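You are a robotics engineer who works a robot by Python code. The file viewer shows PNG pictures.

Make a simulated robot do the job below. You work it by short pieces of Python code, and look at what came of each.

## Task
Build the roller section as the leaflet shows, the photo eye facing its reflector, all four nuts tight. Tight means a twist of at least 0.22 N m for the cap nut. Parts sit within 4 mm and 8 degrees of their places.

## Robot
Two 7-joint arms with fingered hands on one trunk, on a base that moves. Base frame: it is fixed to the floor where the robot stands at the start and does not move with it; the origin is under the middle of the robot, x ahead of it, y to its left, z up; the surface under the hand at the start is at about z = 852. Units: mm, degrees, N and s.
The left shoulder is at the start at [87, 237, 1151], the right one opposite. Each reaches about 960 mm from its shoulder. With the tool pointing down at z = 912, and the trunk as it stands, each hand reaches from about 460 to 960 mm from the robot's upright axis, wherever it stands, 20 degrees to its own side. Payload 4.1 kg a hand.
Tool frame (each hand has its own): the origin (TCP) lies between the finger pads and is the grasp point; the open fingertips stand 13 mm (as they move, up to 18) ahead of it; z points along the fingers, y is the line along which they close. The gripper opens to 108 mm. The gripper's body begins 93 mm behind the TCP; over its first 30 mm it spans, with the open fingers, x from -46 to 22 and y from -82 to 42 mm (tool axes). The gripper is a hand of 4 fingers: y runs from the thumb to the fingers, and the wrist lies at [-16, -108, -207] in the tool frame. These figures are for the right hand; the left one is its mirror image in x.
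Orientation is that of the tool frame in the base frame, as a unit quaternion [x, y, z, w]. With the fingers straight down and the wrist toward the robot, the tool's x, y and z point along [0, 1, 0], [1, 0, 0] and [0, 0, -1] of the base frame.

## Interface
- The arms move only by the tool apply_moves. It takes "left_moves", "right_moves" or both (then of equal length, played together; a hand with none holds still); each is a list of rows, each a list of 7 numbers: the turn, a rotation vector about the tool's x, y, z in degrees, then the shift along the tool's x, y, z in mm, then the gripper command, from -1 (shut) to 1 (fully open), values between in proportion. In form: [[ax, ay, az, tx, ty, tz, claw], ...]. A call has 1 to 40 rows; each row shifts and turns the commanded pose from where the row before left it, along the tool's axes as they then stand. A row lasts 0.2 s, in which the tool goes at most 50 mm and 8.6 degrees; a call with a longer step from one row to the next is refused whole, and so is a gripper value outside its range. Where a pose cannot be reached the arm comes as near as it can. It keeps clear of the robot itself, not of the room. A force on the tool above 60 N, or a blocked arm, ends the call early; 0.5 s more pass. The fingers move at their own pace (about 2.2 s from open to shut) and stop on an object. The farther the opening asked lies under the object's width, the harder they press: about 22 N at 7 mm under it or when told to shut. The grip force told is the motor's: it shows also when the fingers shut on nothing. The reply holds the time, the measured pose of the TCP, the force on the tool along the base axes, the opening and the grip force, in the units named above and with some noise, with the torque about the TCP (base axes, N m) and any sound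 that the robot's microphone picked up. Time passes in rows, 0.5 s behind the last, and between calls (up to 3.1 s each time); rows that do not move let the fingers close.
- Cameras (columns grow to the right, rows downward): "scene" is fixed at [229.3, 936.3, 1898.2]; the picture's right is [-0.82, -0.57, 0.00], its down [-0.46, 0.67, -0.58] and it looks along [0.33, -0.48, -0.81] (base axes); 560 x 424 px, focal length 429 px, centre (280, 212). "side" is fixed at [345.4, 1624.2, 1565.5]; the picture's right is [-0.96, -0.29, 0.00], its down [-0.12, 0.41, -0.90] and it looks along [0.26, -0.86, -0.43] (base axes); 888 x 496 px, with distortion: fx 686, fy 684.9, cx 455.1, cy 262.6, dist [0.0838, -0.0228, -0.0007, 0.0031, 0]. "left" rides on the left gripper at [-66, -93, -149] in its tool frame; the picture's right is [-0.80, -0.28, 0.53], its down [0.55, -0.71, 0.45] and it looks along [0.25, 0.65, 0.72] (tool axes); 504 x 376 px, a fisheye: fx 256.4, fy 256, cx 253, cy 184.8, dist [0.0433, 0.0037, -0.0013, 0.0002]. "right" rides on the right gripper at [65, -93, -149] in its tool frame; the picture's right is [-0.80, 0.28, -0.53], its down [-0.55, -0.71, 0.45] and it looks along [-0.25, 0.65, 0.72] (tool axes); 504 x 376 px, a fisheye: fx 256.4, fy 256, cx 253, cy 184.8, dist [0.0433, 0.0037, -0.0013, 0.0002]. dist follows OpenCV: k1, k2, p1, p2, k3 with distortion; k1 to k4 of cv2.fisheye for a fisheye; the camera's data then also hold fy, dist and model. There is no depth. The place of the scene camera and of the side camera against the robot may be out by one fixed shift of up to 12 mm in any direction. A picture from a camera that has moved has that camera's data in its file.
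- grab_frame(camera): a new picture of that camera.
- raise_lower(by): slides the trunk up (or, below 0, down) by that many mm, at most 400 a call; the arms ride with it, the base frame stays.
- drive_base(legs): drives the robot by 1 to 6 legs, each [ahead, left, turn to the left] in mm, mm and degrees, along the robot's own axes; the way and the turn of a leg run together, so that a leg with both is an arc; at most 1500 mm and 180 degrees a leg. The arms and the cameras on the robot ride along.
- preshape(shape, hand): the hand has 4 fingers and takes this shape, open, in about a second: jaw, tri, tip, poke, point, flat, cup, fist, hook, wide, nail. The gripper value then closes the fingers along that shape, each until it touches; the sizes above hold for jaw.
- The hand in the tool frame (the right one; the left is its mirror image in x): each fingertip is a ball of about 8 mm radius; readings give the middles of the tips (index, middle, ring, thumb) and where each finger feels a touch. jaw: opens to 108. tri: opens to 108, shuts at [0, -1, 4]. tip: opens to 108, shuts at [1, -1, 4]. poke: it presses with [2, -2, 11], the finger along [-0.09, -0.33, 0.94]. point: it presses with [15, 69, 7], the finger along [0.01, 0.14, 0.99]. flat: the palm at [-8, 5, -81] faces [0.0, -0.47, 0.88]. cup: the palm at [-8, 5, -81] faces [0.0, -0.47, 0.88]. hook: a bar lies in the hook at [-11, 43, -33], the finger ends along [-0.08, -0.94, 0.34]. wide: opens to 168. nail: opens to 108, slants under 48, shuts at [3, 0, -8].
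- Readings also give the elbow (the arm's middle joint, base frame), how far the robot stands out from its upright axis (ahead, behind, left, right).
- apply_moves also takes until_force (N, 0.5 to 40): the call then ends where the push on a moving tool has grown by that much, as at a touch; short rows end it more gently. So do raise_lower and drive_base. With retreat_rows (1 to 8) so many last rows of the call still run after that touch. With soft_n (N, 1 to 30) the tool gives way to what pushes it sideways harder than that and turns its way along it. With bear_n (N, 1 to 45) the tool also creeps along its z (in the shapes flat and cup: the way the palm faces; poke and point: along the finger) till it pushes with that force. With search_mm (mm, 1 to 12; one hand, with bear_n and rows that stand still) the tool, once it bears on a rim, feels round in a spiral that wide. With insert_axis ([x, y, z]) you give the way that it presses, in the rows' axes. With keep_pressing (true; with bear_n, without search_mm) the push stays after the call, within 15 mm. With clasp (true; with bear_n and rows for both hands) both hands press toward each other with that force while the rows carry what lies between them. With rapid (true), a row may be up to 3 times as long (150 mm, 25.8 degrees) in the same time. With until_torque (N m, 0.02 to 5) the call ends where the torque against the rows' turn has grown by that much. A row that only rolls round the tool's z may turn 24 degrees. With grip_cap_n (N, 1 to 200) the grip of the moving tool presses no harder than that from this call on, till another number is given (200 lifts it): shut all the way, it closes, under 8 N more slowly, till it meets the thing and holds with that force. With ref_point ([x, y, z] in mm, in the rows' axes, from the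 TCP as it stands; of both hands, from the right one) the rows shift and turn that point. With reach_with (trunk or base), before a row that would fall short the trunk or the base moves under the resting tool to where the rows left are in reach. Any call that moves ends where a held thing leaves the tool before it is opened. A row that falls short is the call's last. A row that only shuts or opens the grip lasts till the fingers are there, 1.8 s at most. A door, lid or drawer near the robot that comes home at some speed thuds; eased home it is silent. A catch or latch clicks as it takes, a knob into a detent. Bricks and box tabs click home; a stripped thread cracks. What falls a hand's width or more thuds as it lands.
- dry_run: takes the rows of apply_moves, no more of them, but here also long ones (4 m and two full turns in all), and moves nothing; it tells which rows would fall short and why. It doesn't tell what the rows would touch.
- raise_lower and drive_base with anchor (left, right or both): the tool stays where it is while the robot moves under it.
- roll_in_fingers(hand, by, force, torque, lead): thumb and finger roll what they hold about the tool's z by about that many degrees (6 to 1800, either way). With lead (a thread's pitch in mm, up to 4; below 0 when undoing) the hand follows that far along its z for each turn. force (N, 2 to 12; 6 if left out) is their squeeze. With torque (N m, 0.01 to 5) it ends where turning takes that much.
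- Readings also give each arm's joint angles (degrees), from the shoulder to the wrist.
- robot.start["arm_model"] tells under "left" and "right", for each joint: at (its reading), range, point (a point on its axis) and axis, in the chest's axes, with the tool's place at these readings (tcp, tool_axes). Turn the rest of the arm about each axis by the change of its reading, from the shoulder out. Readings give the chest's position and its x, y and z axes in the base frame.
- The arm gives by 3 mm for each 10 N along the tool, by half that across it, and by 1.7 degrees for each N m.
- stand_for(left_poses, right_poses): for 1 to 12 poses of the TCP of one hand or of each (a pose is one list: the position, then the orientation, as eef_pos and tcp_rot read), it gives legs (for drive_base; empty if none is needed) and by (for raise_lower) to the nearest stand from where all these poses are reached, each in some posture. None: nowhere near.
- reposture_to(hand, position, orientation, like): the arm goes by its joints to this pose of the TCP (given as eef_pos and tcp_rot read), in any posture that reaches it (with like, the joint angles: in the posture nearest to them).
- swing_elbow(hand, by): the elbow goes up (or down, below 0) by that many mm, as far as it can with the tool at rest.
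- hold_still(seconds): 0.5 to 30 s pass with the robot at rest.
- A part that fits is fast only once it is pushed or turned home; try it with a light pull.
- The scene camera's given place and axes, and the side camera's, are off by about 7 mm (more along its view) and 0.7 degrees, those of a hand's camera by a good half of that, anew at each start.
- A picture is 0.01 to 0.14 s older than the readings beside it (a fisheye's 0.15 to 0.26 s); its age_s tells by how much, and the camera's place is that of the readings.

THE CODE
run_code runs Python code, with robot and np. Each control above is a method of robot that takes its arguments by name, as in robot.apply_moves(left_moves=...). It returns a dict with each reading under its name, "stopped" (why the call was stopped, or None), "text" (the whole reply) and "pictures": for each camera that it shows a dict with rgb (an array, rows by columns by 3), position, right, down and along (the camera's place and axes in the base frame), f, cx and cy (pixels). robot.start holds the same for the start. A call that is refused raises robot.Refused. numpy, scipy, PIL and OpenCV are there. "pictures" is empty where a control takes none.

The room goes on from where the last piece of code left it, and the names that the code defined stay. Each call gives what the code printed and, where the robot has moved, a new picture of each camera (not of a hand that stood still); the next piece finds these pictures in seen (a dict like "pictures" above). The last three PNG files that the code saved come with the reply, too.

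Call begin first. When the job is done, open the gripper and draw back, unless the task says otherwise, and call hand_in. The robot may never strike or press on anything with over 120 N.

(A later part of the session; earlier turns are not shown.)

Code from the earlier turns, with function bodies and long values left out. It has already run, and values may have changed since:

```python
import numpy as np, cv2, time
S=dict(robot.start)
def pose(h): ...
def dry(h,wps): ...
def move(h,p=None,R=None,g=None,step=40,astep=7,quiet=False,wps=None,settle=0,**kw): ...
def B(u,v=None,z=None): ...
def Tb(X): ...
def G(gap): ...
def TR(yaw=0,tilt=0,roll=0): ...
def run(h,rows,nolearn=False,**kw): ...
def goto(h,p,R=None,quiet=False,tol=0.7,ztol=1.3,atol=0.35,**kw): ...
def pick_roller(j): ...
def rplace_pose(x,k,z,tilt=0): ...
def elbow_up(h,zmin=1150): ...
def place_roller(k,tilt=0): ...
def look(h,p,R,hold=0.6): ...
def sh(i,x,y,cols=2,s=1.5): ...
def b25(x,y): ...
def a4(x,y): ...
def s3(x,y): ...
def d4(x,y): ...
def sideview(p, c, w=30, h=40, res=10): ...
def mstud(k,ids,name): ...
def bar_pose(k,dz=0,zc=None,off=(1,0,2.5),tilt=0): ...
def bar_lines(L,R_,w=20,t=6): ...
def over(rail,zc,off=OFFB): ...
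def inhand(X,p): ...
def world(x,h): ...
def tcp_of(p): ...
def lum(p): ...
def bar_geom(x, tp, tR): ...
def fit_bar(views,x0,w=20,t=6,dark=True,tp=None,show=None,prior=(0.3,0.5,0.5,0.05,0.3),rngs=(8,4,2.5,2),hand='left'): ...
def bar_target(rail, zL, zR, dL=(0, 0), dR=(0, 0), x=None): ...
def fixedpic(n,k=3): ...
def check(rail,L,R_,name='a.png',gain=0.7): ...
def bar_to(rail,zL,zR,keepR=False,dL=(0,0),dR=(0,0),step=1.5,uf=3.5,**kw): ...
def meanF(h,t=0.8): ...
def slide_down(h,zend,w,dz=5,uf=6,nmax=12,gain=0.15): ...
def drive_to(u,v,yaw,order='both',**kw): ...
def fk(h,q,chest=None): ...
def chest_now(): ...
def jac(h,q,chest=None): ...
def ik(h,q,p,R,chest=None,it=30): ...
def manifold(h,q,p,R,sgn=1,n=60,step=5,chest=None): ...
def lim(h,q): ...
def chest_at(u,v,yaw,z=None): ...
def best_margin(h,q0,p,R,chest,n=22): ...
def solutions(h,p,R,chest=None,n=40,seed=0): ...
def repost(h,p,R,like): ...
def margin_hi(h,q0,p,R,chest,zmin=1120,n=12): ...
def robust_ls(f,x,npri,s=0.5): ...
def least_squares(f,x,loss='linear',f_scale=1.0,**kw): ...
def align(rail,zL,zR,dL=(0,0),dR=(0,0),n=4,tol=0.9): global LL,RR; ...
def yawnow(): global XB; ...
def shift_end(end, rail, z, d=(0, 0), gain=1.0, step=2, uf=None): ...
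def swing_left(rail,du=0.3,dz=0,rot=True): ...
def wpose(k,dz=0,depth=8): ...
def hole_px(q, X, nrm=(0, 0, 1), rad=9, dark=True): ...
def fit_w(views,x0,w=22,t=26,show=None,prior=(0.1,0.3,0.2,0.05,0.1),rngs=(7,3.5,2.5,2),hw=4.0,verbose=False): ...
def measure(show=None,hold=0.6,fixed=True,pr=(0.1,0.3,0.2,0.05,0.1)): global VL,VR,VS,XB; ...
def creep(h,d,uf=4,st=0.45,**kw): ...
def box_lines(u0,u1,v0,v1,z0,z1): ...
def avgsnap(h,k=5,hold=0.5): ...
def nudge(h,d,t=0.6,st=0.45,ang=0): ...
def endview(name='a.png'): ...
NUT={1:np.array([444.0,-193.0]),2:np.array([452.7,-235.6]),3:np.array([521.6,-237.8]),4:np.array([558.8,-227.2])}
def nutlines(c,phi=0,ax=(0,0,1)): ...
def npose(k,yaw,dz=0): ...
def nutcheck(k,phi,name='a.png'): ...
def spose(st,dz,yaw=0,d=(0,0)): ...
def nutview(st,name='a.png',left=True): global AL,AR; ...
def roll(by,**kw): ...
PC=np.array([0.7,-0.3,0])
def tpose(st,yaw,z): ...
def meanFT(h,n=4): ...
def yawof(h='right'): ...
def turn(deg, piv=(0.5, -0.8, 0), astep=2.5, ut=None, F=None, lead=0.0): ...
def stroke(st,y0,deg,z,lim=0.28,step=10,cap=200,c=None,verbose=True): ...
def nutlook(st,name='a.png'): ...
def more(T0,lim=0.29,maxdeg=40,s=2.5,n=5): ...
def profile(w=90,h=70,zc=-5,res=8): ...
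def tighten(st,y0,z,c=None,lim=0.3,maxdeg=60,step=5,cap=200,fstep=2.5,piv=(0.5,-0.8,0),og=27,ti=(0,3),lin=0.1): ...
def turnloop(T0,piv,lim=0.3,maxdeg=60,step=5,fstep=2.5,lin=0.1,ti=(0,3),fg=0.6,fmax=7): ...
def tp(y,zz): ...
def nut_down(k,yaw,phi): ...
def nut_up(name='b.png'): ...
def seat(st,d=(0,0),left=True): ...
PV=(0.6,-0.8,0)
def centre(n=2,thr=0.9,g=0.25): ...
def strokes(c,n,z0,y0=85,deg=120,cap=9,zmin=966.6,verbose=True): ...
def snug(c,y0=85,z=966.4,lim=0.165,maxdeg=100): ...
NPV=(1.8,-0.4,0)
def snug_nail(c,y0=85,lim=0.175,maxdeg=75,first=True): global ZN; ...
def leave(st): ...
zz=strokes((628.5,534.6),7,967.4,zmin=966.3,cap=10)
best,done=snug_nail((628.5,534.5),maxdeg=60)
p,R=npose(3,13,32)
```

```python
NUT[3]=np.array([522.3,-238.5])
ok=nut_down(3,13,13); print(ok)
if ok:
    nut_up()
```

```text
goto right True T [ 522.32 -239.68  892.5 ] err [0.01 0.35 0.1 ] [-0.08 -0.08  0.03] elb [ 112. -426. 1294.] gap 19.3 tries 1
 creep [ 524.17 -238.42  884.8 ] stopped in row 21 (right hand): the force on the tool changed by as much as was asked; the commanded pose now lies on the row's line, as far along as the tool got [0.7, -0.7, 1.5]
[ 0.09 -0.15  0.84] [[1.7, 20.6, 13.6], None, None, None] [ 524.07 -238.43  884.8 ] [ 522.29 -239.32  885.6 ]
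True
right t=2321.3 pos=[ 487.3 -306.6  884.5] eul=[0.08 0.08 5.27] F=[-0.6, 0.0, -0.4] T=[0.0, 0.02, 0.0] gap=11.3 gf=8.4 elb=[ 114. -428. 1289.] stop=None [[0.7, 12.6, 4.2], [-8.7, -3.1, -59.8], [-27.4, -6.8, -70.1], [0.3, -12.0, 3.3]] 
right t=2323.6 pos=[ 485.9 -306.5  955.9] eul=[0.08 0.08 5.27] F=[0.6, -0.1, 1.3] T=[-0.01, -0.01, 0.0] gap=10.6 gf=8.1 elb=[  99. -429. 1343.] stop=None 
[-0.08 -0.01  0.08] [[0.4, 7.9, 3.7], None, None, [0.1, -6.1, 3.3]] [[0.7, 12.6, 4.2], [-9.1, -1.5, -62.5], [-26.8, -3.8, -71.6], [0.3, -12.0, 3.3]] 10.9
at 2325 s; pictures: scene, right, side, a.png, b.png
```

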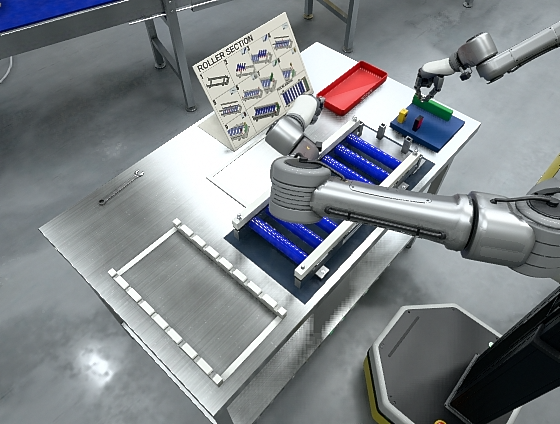

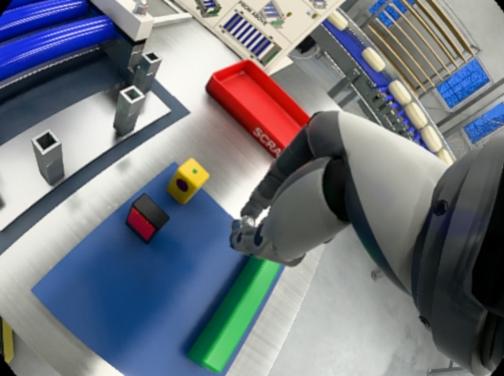

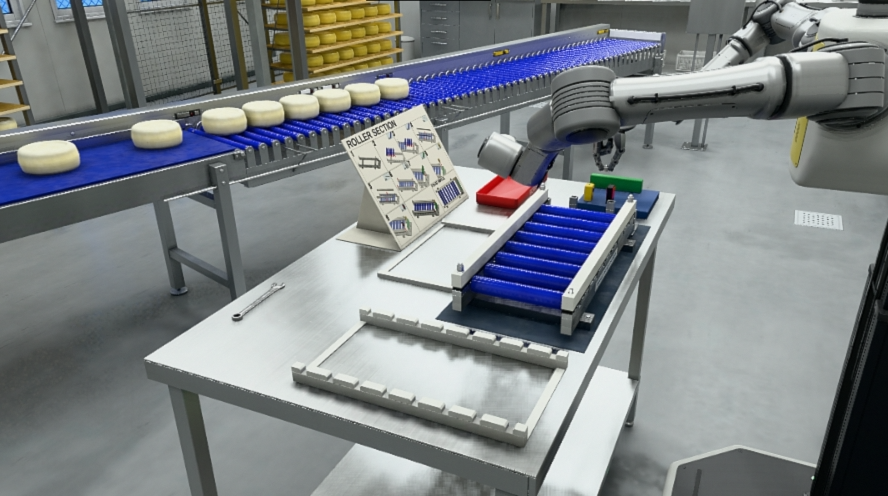

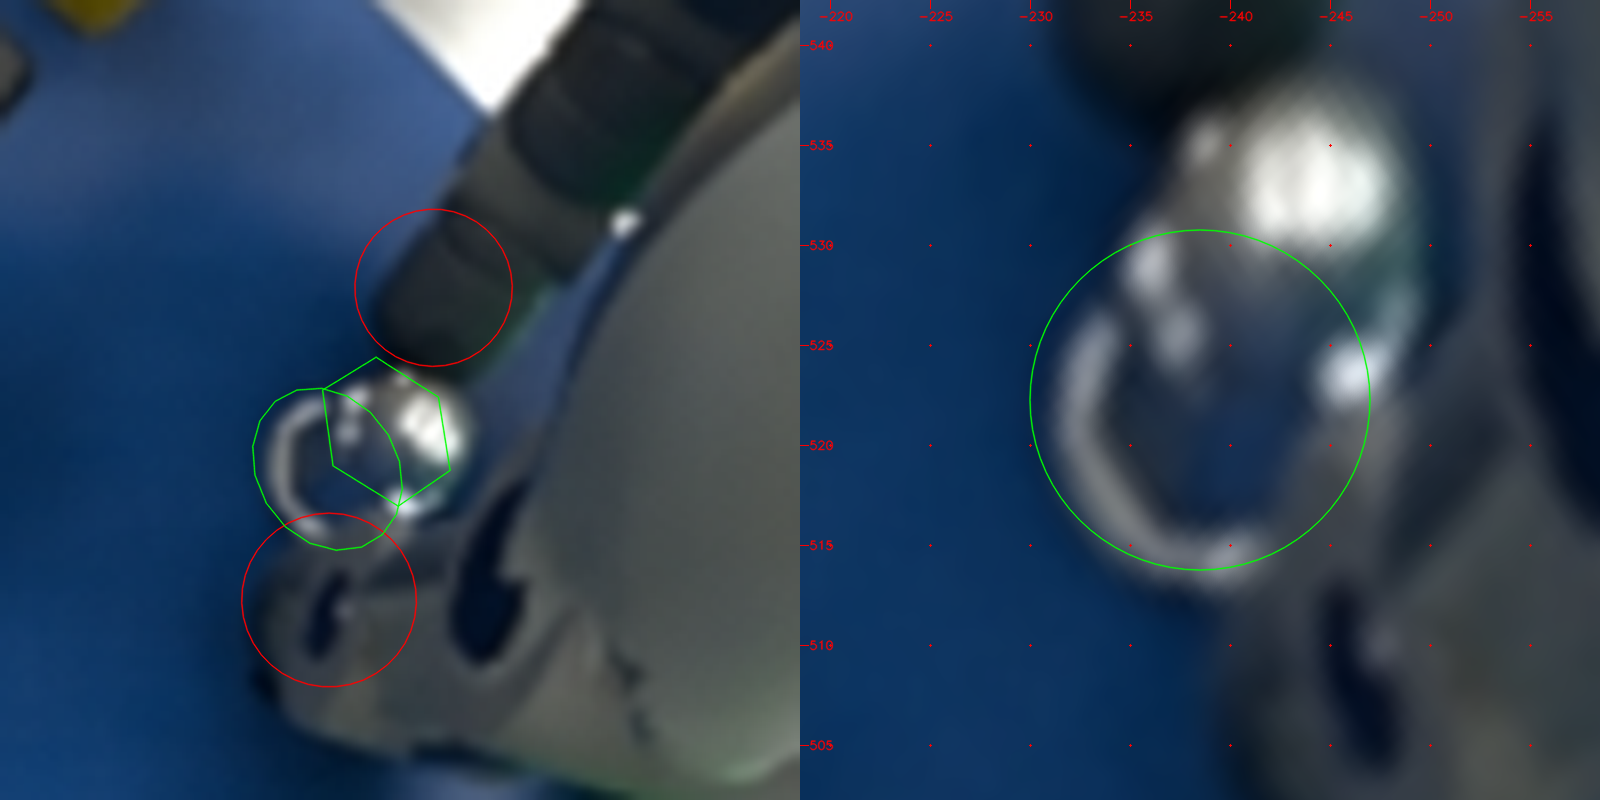

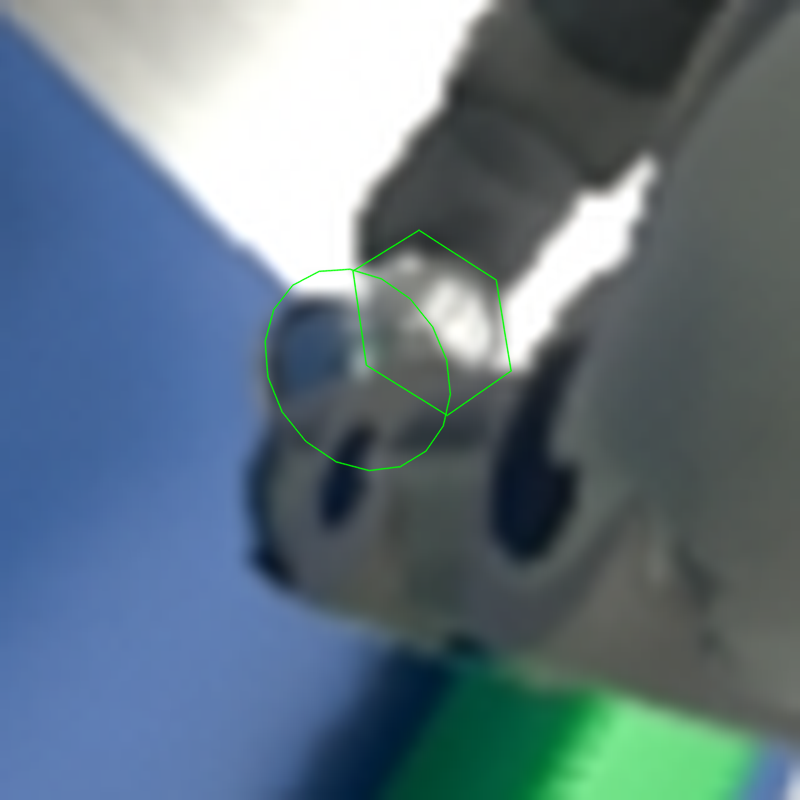

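```python
NX=np.array([-0.5,0.6,13.6])
move('right',wps=[(B(520,-200,1040),TR(5,0)),(B(510,0,1045),TR(0,0))],step=25,astep=4,quiet=True)
move('left',B(600,175,1040),TR(-70,-35),quiet=True)
drive_to(-150,714,0)
p,R=spose('NL',10)
wl=[(B(505,694,1015),TR(-70,-35))]; print(dry('left',wl)); move('left',wps=wl); print(S['left_joint angles'])
print(dry('right',[(p+[0,0,45],R),(p,R)]+[tpose('NL',y,967) for y in (0,-35,0,45,85)]))
move('right',p+[0,0,40],R,step=25,astep=4,quiet=True)
goto('right',p,R,step=10,tol=0.7)
nutview('NL')
```

```text
base [-147.15  715.94] 0.3 None 
every row is in reach
left fingertips at the last pose, as now bent (base frame): [[588.0, 612.0, 1033.0], [595.0, 661.0, 1061.0], [610.0, 671.0, 1063.0], [586.0, 614.0, 1047.0]]
left t=2334.5 pos=[ 594.4  617.9 1014.2] eul=[ -0.06 -35.   -77.58] F=[-0.3, -0.1, -0.6] T=[0.01, 0.01, 0.03] gap=0.1 gf=0.0 elb=[ 404. 1111. 1225.] stop=None 
[63.2, 47.6, -83.6, 102.3, 59.5, 0.7, 12.1]
every row is in reach
right fingertips at the last pose, as now bent (base frame): [[471.0, 488.0, 963.0], [479.0, 472.0, 1030.0], [496.0, 466.0, 1038.0], [468.0, 463.0, 964.0]]
goto right True T [401.25 534.89 986.7 ] err [ 0.47  0.15 -1.1 ] [0.25 0.06 0.  ] elb [ 224.  170. 1262.] gap 9.7 tries 4
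nut [402.06 534.27 973.1 ] stud (402.3, 534.6) [[2.2, 12.2, 3.5], [-0.3, -11.8, 2.6]] [[2.5, 6.8, 4.4], [-0.5, -6.0, 2.4]]
at 2340 s; pictures: scene, right, left, side, a.png
```

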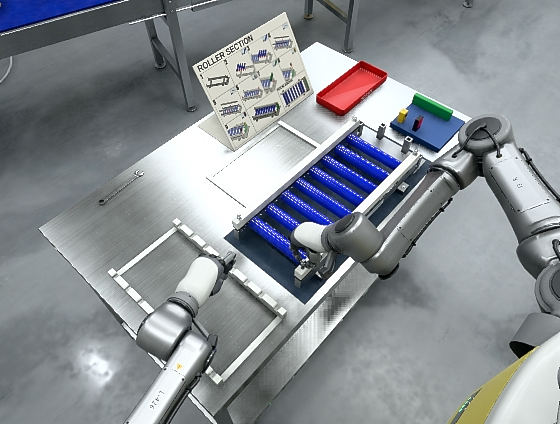

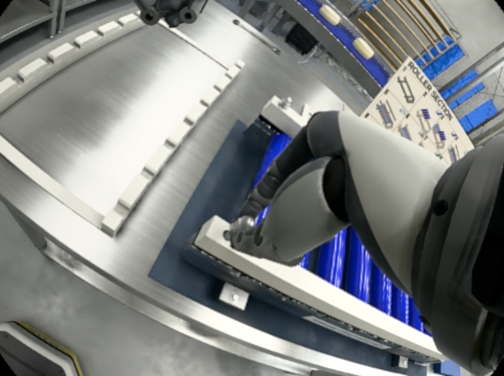

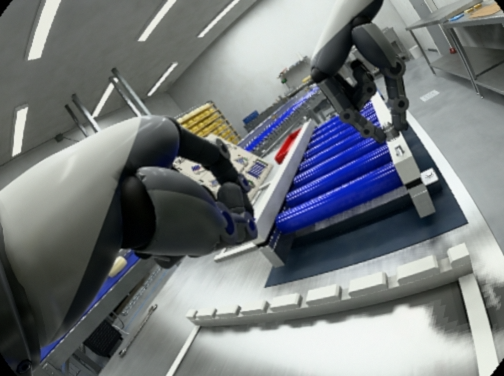

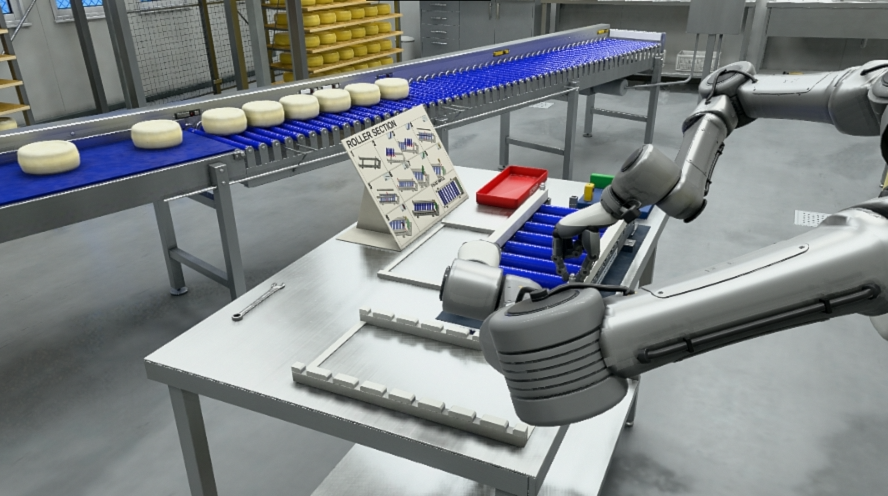

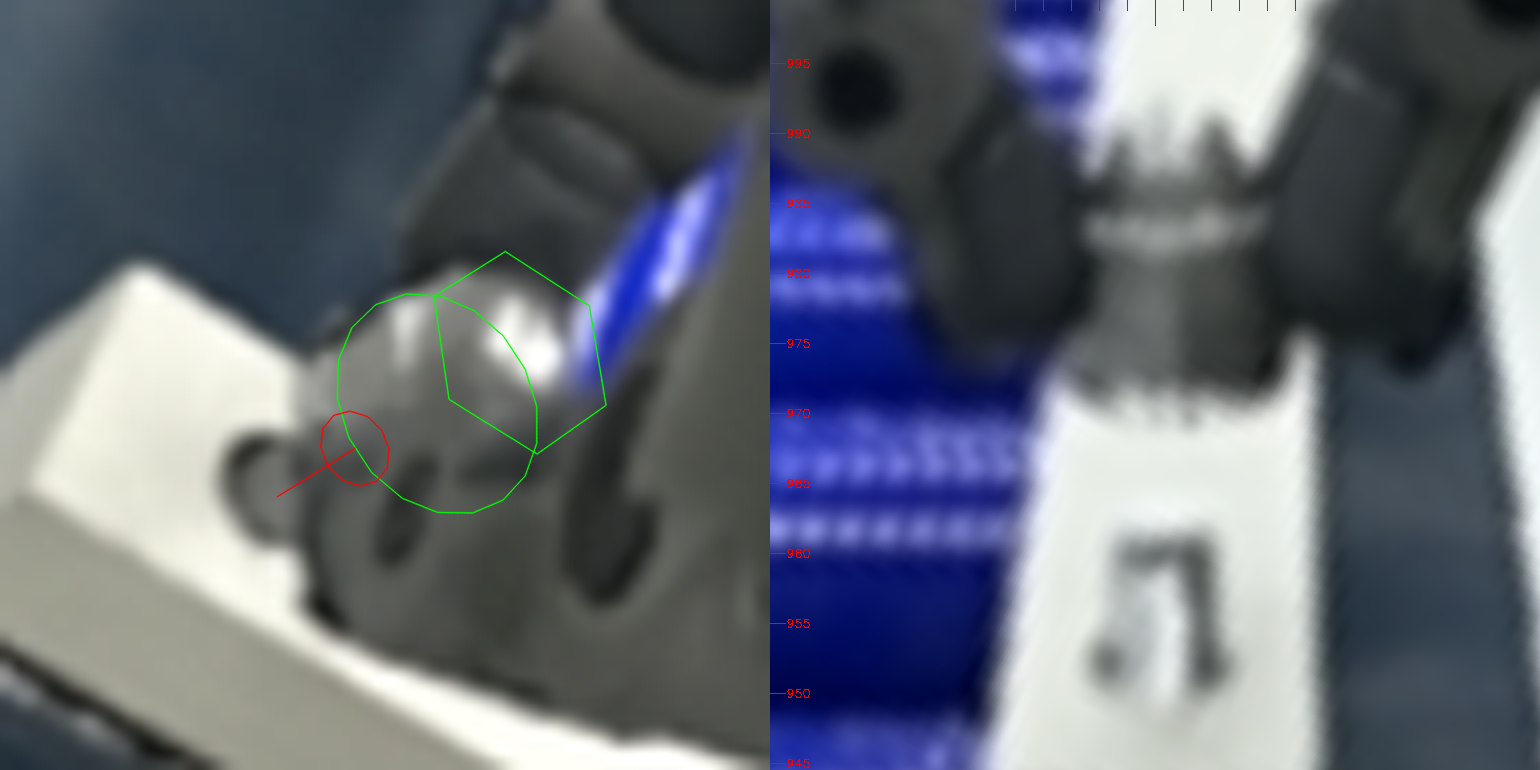

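```python
seat('NL',(0.5,-0.4))
```

```text
creep [400.71 534.41 979.6 ] None [-0.1, 0.0, -0.1]
nut [401.31 533.87 966.  ] stud (402.3, 534.6) [[1.1, 12.4, 4.0], [-0.3, -11.8, 2.6]] [[1.8, 6.8, 4.1], [-0.2, -6.1, 3.0]]
 creep [401.91 534.47 970.7 ] stopped in row 27 (right hand): the force on the tool changed by as much as was asked; the commanded pose now lies on the row's line, as far along as the tool got [-1.5, -0.6, 1.1]
[ 0.71 -1.44  1.19] [-0.02, -0.02, -0.01] 11.7
nut [402.13 533.96 957.2 ] stud (402.3, 534.6) [[1.1, 12.4, 4.0], [-0.3, -11.8, 2.6]] [[1.6, 6.8, 3.6], [0.2, -6.2, 2.9]]
at 2352 s; pictures: scene, right, side, a.png, b.png
```

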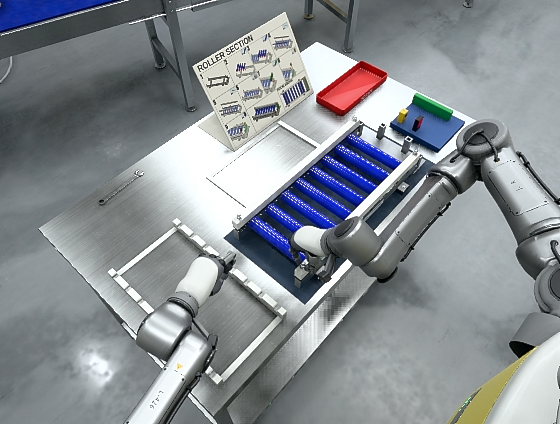

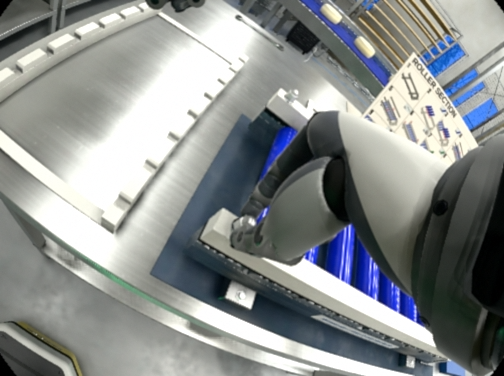

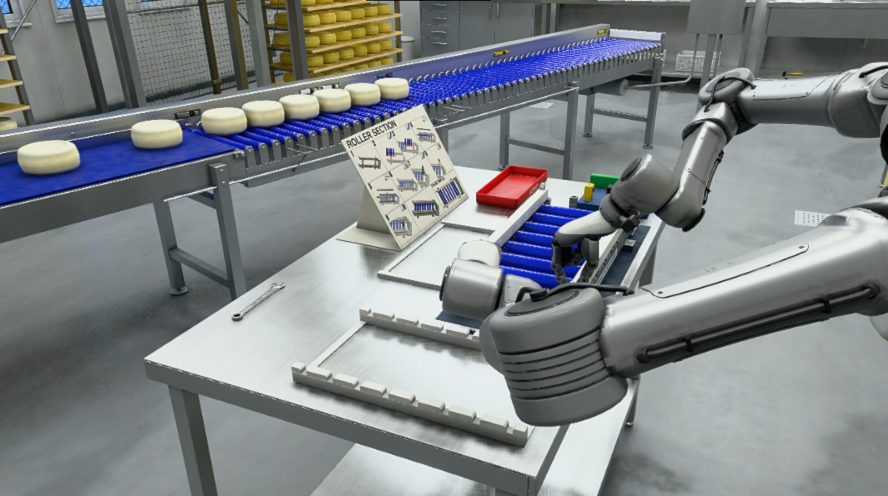

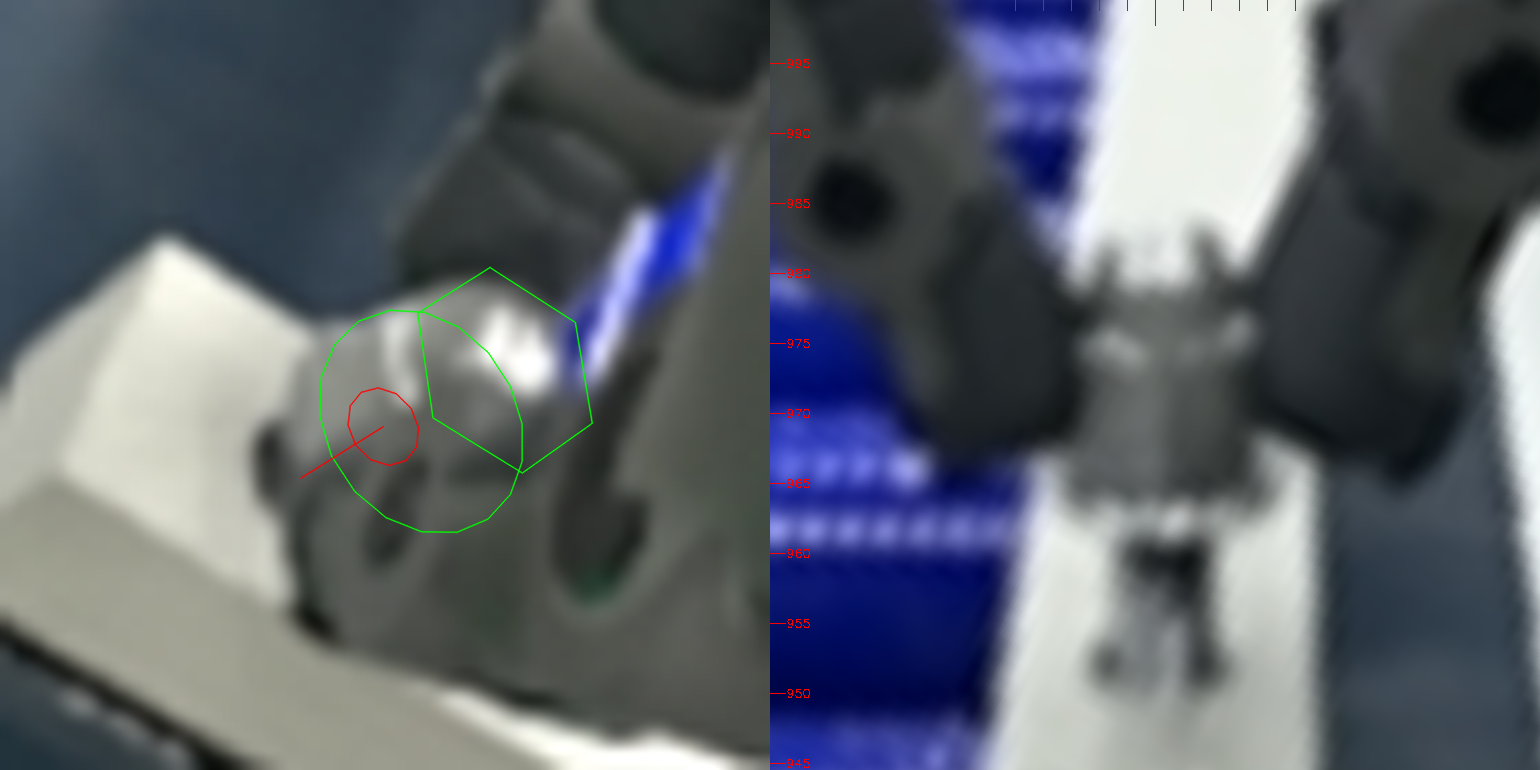

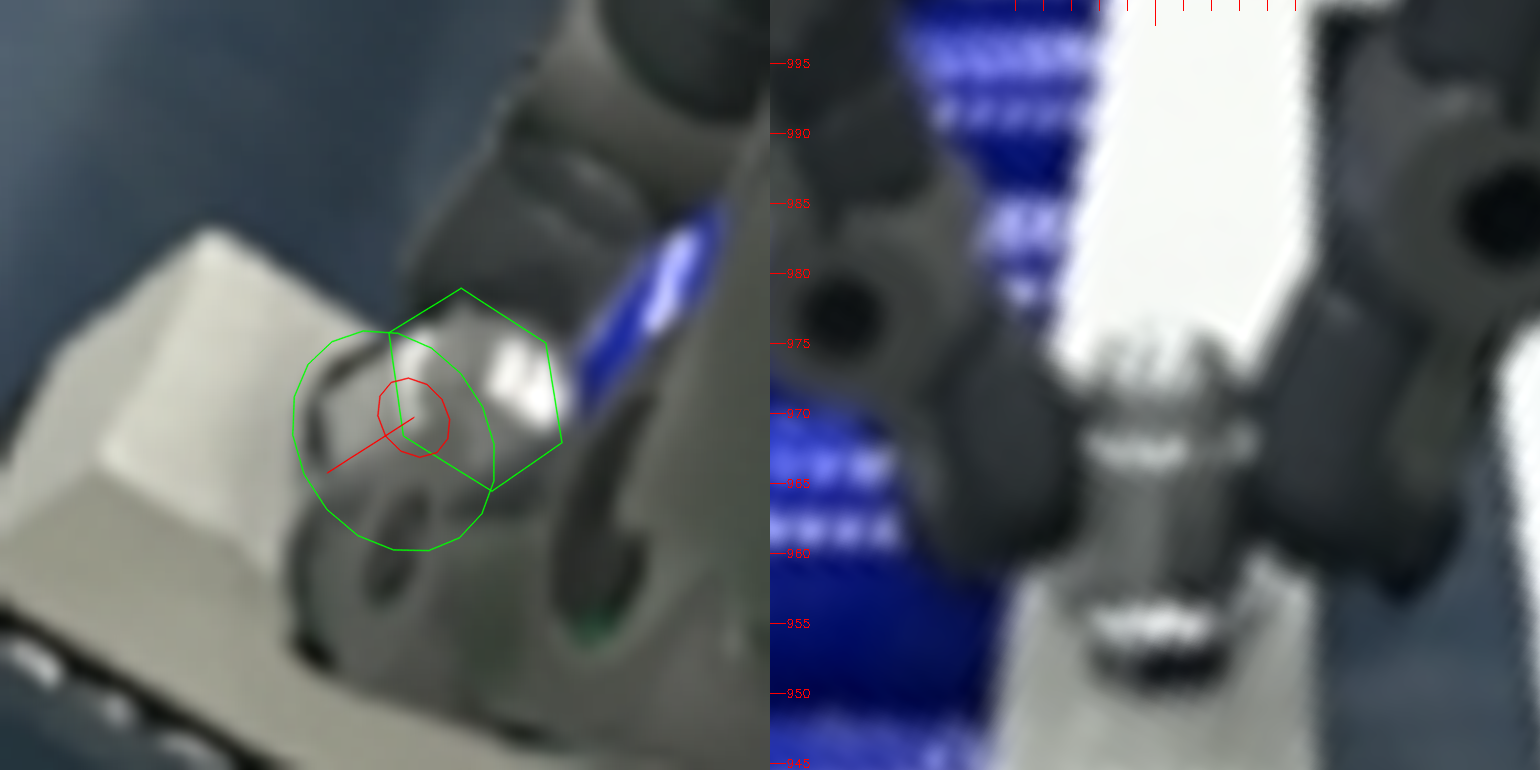

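```python
nudge('right',(0.2,-0.3,-0.5))
turn(35,piv=(0,0,0),astep=4,lead=1.25)
zz=strokes((402.3,534.6),5,969.6)
nutview('NL','a.png')
if zz:
    zz=strokes((402.3,534.6),6,967.4,zmin=966.3,cap=10)
    nutview('NL','b.png')
```

```text
nudge (0.2, -0.3, -0.5) [401.8  534.56 970.4 ] F [ 0.35 -1.32  1.94] [0.01, 0.04, -0.01]
0 -35.0 [401.67 532.52 967.7 ] F [ 0.19 -0.11 -0.03] [-1.5  -0.76  0.34] Tz 0.0 9.0 11.0 [[0.6, 6.0, 4.5], [1.3, -6.5, 3.1]] [[1.0, 5.1, 3.5], [0.9, -8.5, 3.0]] 
1 -35.0 [402.78 531.76 969.4 ] F [ 0.38  1.86 -0.38] [0.61 0.63 0.24] Tz -0.01 9.3 9.4 [[0.2, 4.7, 3.9], [1.4, -8.3, 2.9]] [[0.1, 4.6, 4.2], [1.1, -7.6, 2.6]] 
2 -35.1 [402.24 532.8  968.5 ] F [ 1.2   2.86 -0.22] [ 0.74  0.47 -0.18] Tz 0.0 5.7 8.6 [[1.4, 5.9, 5.1], [0.9, -6.6, 2.8]] [[1.0, 4.9, 4.7], [1.3, -8.3, 2.6]] 
3 -34.8 [403.37 533.36 968.3 ] F [ 1.6   1.94 -0.17] [-1.87 -0.5  -0.27] Tz 0.03 9.6 10.6 [[1.2, 6.4, 4.4], [1.1, -7.1, 2.1]] [[0.9, 5.2, 3.6], [1.2, -7.8, 2.9]] 
4 -35.0 [402.13 532.88 968.2 ] F [ 0.35  2.82 -0.14] [ 2.04 -0.63  0.36] Tz 0.02 6.4 8.1 [[-0.3, 5.8, 4.9], [0.8, -8.2, 3.2]] [[-0.3, 5.1, 5.7], [0.8, -7.9, 2.3]] 
nut [402.38 532.1  954.6 ] stud (402.3, 534.6) [[0.7, 10.0, 5.3], [0.0, -13.9, 3.4]] [[-0.5, 5.1, 5.4], [1.0, -8.1, 3.2]]
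0 -34.8 [402.15 533.49 967.  ] F [ 1.28  2.62 -0.26] [ 0.27  1.14 -0.17] Tz 0.04 11.7 11.4 [[-0.1, 5.4, 3.2], [0.8, -6.9, 2.6]] [[0.4, 5.5, 4.7], [1.2, -7.7, 0.8]] 
1 -35.0 [402.51 534.55 967.3 ] F [0.52 0.67 0.34] [-0.47  1.97 -0.06] Tz 0.02 7.5 7.4 [[-0.3, 5.6, 4.0], [0.8, -6.9, 3.2]] [[-0.1, 6.1, 3.9], [0.5, -8.0, 3.0]] 
2 -35.0 [401.91 532.25 967.1 ] F [0.73 1.18 0.46] [1.2  0.85 0.18] Tz 0.01 7.4 7.8 [[1.1, 5.7, 5.2], [0.6, -8.2, 3.7]] [[0.4, 5.6, 5.2], [1.1, -6.7, 2.7]] 
3 -34.8 [402.21 533.   967.3 ] F [1.01 1.56 0.  ] [0.18 0.97 0.16] Tz 0.01 7.1 8.5 [[1.2, 6.8, 5.0], [1.7, -6.5, 3.0]] [[0.9, 6.0, 4.9], [1.2, -7.1, 2.6]] 
4 -35.0 [400.99 533.84 966.6 ] F [0.97 0.03 0.87] [-1.25  0.81  0.72] Tz 0.07 8.7 9.1 [[1.4, 5.6, 4.6], [0.6, -7.4, 3.0]] [[-0.3, 4.9, 4.4], [0.6, -7.6, 2.7]] 
5 -34.9 [401.67 532.52 965.9 ] F [1.79 1.97 0.4 ] [-0.38 -0.49 -0.01] Tz 0.02 10.0 10.0 [[0.7, 5.9, 4.3], [1.5, -6.8, 2.3]] [[0.9, 5.0, 3.6], [0.6, -8.1, 2.6]] 
nut [401.89 531.8  952.3 ] stud (402.3, 534.6) [[0.8, 10.7, 4.2], [0.5, -14.2, 2.2]] [[1.1, 5.0, 3.8], [0.9, -8.5, 2.7]]
at 2508 s; pictures: scene, right, side, a.png, b.png
```

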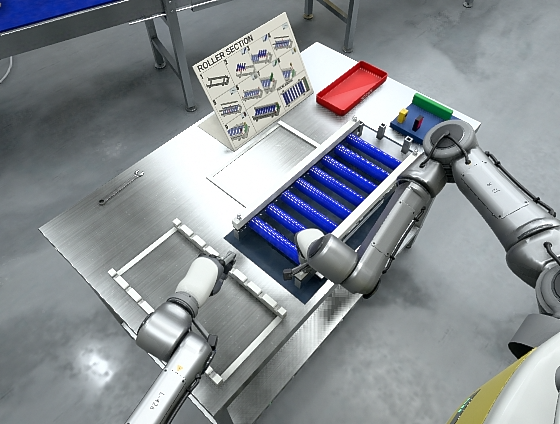

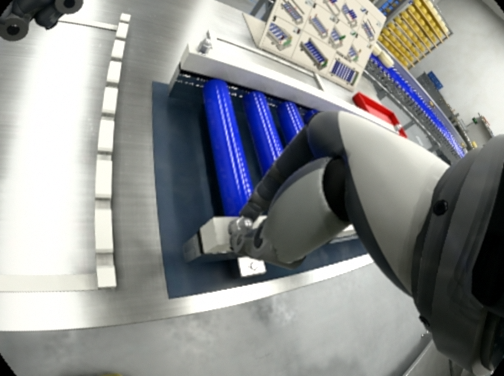

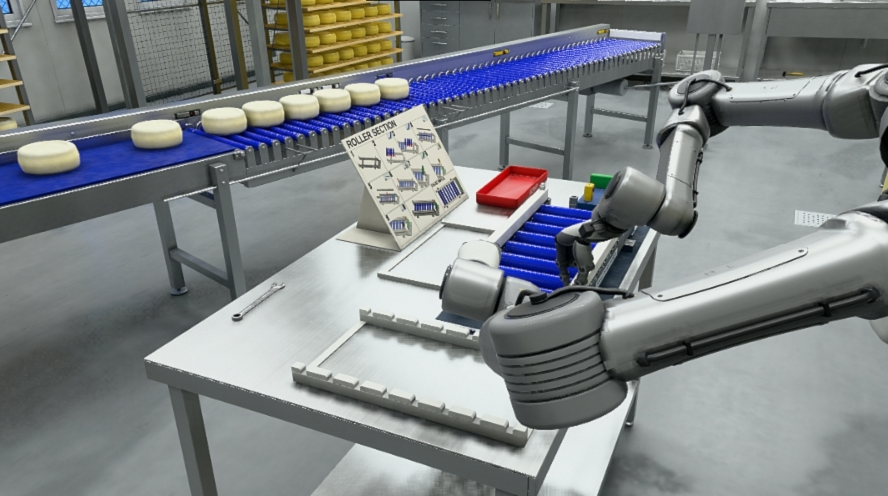

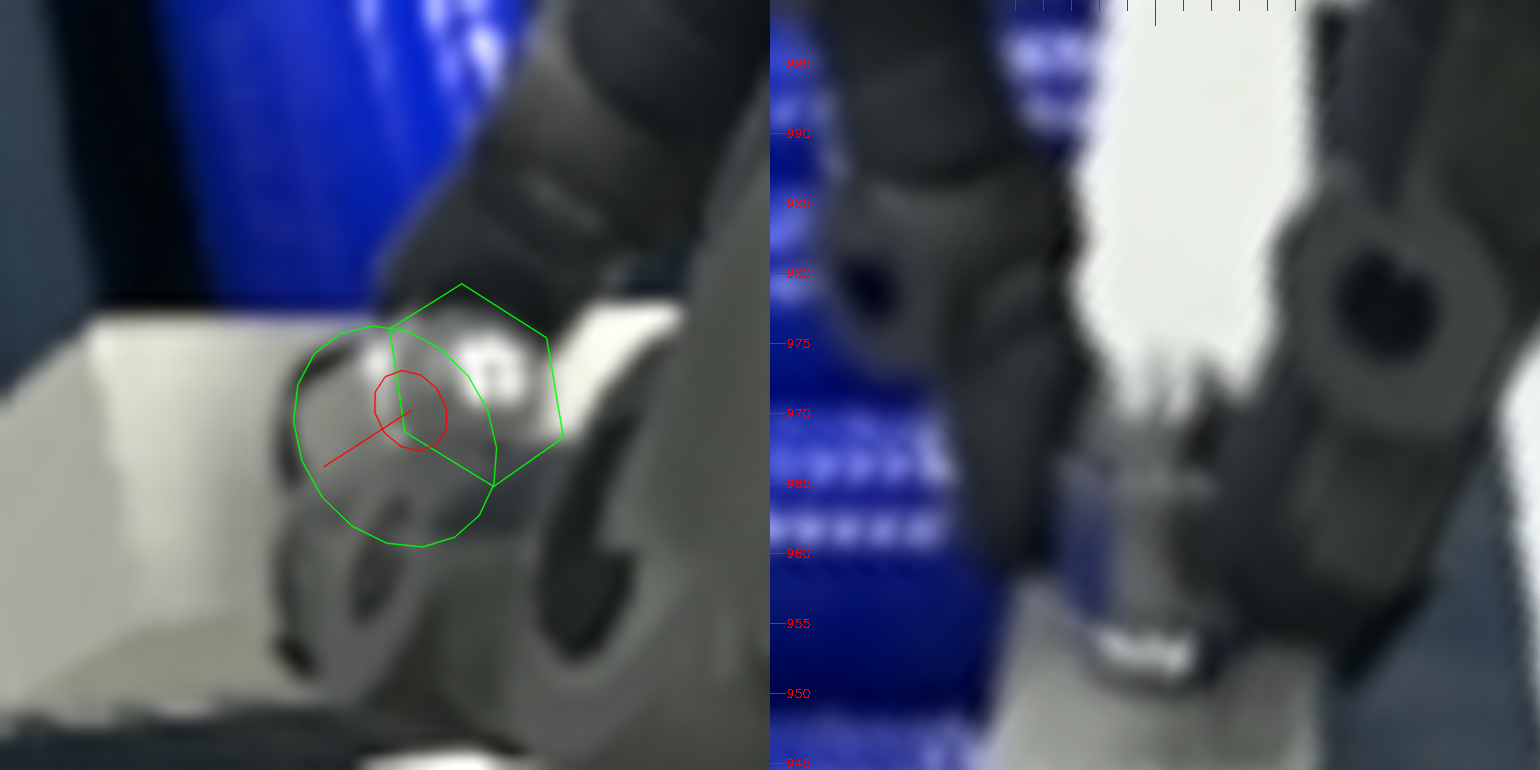

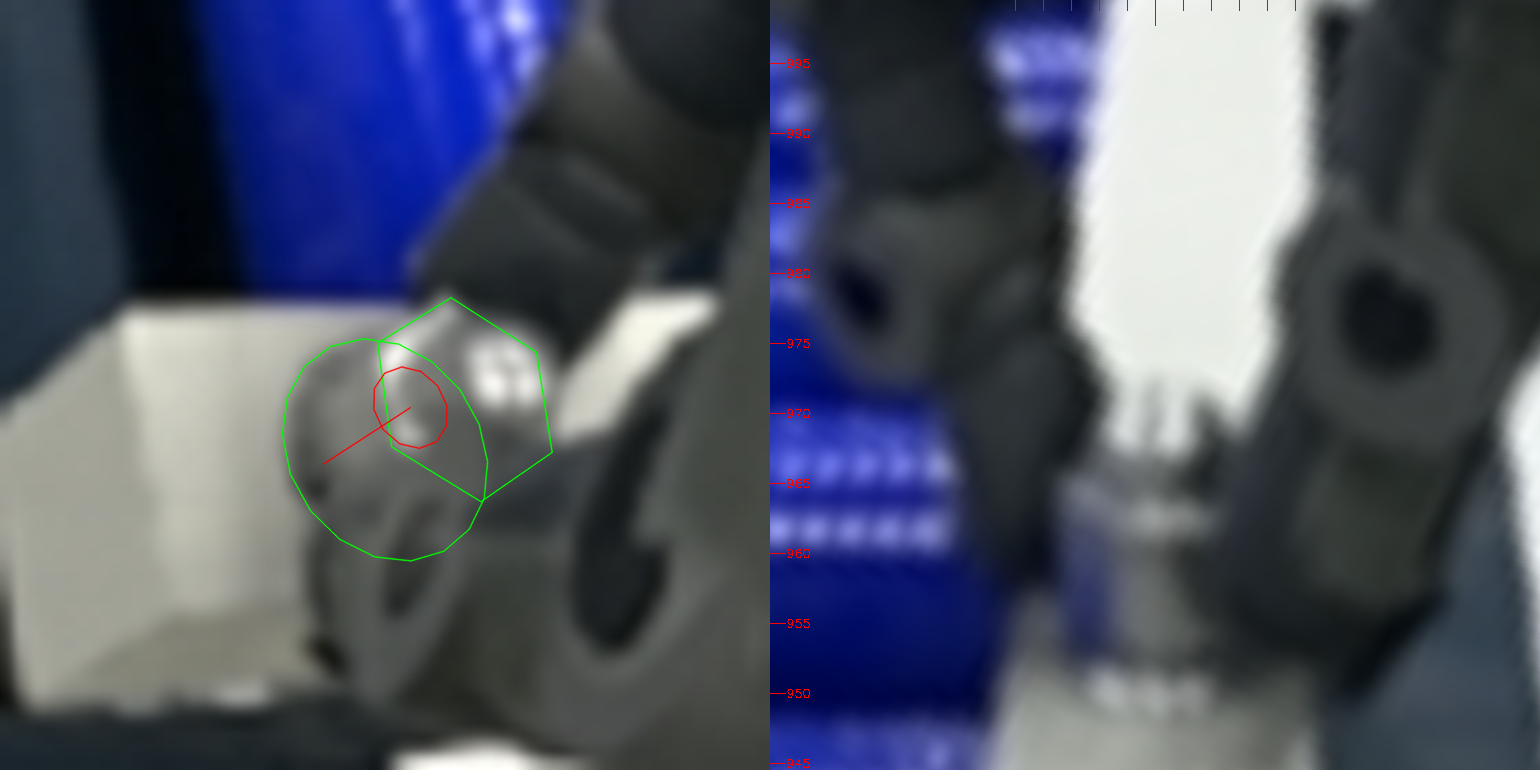

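```python
import inspect
print(Tb(pose('right')[0]),yawof())
```

```text
[401.67 532.52 965.9 ] -34.90998039501782
at 2508 s; pictures: none, as the robot has not moved
```

```python
z=strokes((402.3,534.6),1,966.3,zmin=966.3,cap=10)
print(z, meanFT('right',4))
```

```text
right t=2522.6 pos=[470.  471.4 967. ] eul=[ 0.25 -0.07 -5.43] F=[-3.4, -3.6, -0.8] T=[0.01, 0.0, 0.01] gap=13.0 gf=9.9 elb=[ 228.  169. 1287.] stop=stopped in row 16 (right hand): the force on the tool changed by as much as was asked; the commanded pose now lies on the row's line, as far along as the tool got stopped in row 16 (right hand): the force on the tool changed by as much as was asked; the commanded pose now lies on the row's line, as far along as the tool got
0 2.3 [402.5  530.11 967.  ] F [ 0.71 -0.88  0.03] [-2.52 -4.27  0.02] Tz 0.0 12.5 13.0 [[1.4, 7.3, 3.7], [1.1, -5.7, 2.7]] [[4.1, 6.4, 2.9], [4.8, -6.9, 3.0]] stopped in row 16 (right hand): the force on the tool changed by as much as was asked; the commanded pose now lies on the row's line, as far along as the tool got
None (array([-3.06, -3.9 ,  0.19]), array([ 0.01,  0.02, -0.01]))
at 2525 s; pictures: scene, right, side
```

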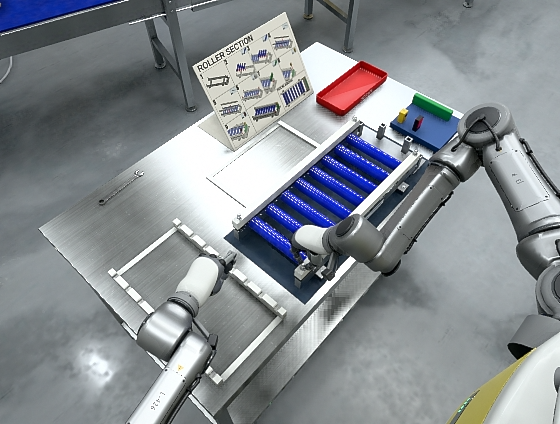

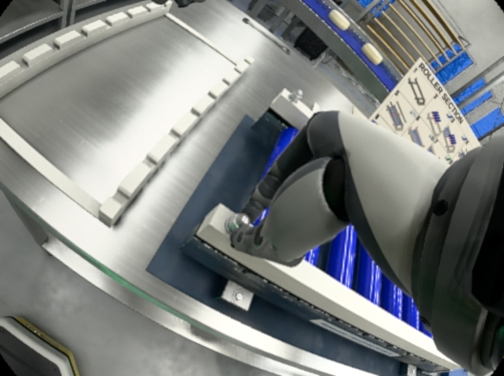

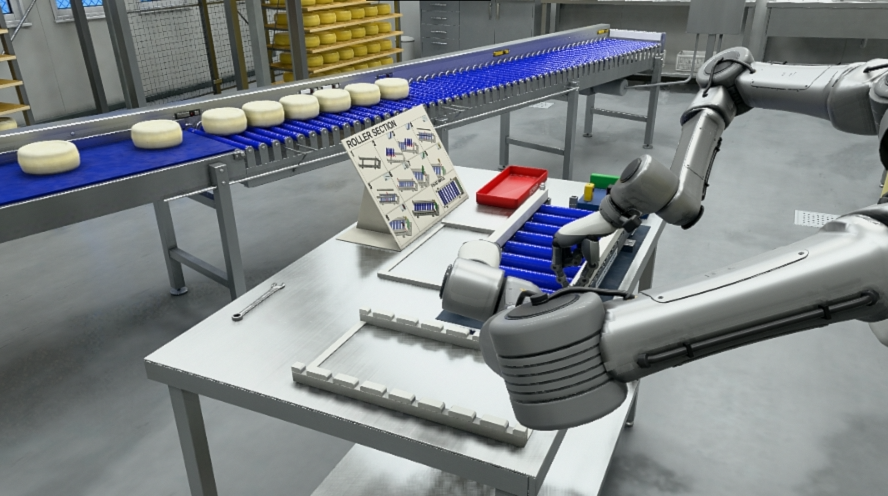

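```python
print(PV,PC,NPV)
run('right',[[0,0,0,0,0,0,float(G(26))]]*2)
print(meanFT('right',2),Tb(pose('right')[0]))
```

```text
(0.6, -0.8, 0) [ 0.7 -0.3  0. ] (1.8, -0.4, 0)
(array([-0.02,  0.09,  0.02]), array([0.01, 0.01, 0.01])) [402.96 530.47 967.1 ]
at 2528 s; pictures: scene, right, side
```

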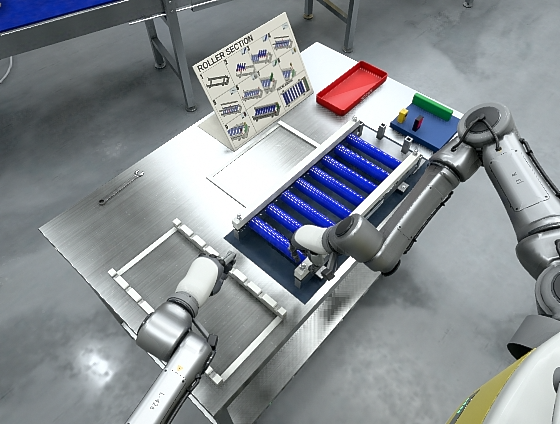

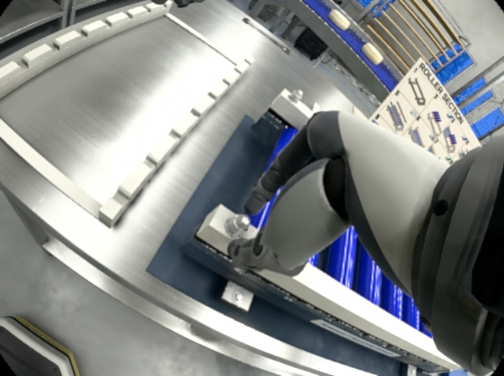

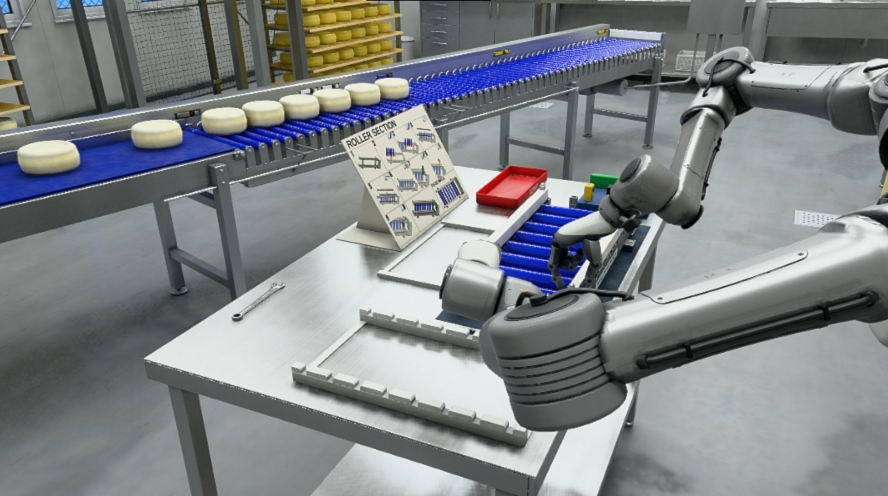

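```python
print(snug_nail((402.3,534.3),maxdeg=60,lim=0.1))
```

```text
creep [403.   534.62 954.7 ] stopped in row 14 (right hand): the force on the tool changed by as much as was asked; the commanded pose now lies on the row's line, as far along as the tool got [-0.3, -0.1, 2.3]
[[4.6, 17.0, 1.2], None, None, None]
 nudge (0, 0, 0.9) [403.03 534.42 954.5 ] F [-0.03 -0.2   1.96] [0.05, 0.01, -0.01]
grip 85.2 [402.65 534.27 954.2 ] F [-3.99  0.5   0.39] T0 -0.018 7.7 21.8 [[-0.4, 6.9, -2.8], [0.2, -6.7, -6.1]] [[4.3, 10.7, -7.0], [1.8, -13.4, -8.5]]
   77.1 954.3 F [-1.64  2.86 -0.07] Tz 0.102 7.5 21.6 [[0.0, 7.3, -0.3], [-0.3, -7.9, -6.6]]  
(np.float64(0.10166666666666666), 8)
at 2552 s; pictures: scene, right, side
```

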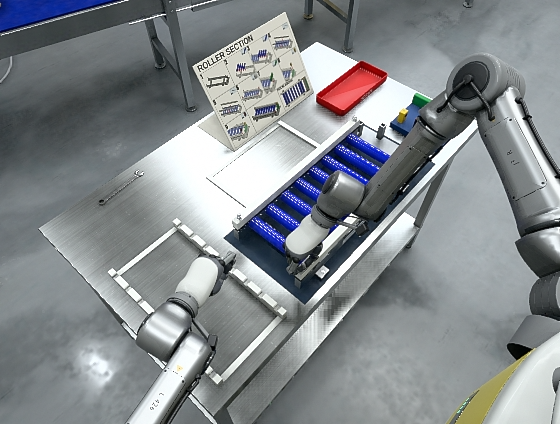

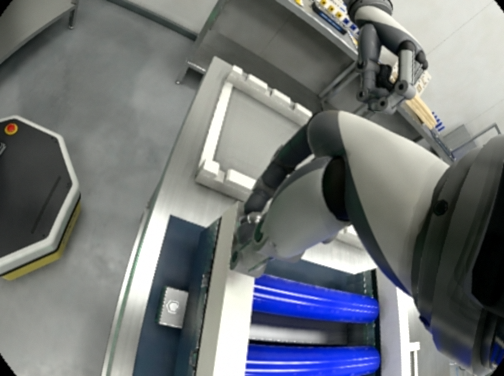

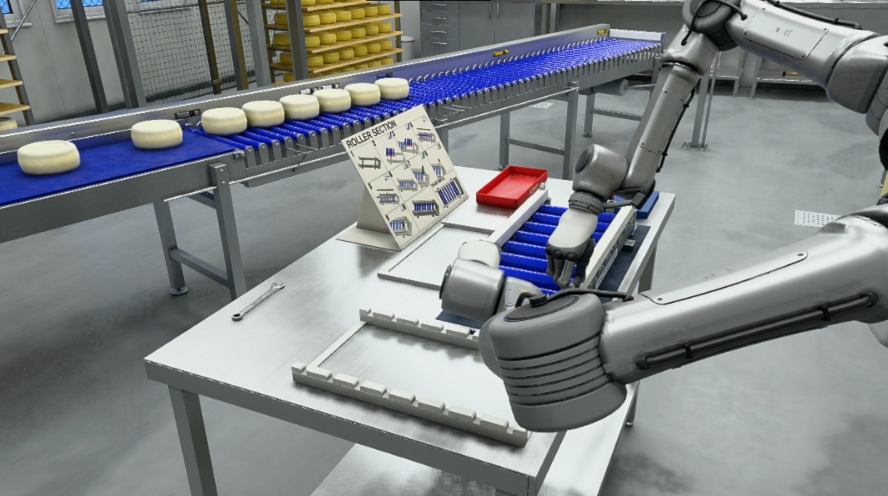

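```python
leave('NL')
```

```text
[ 297.38  596.31 1157.83] [ 392.4   812.45 1080.15]
at 2562 s; pictures: scene, right, side, b.png
```

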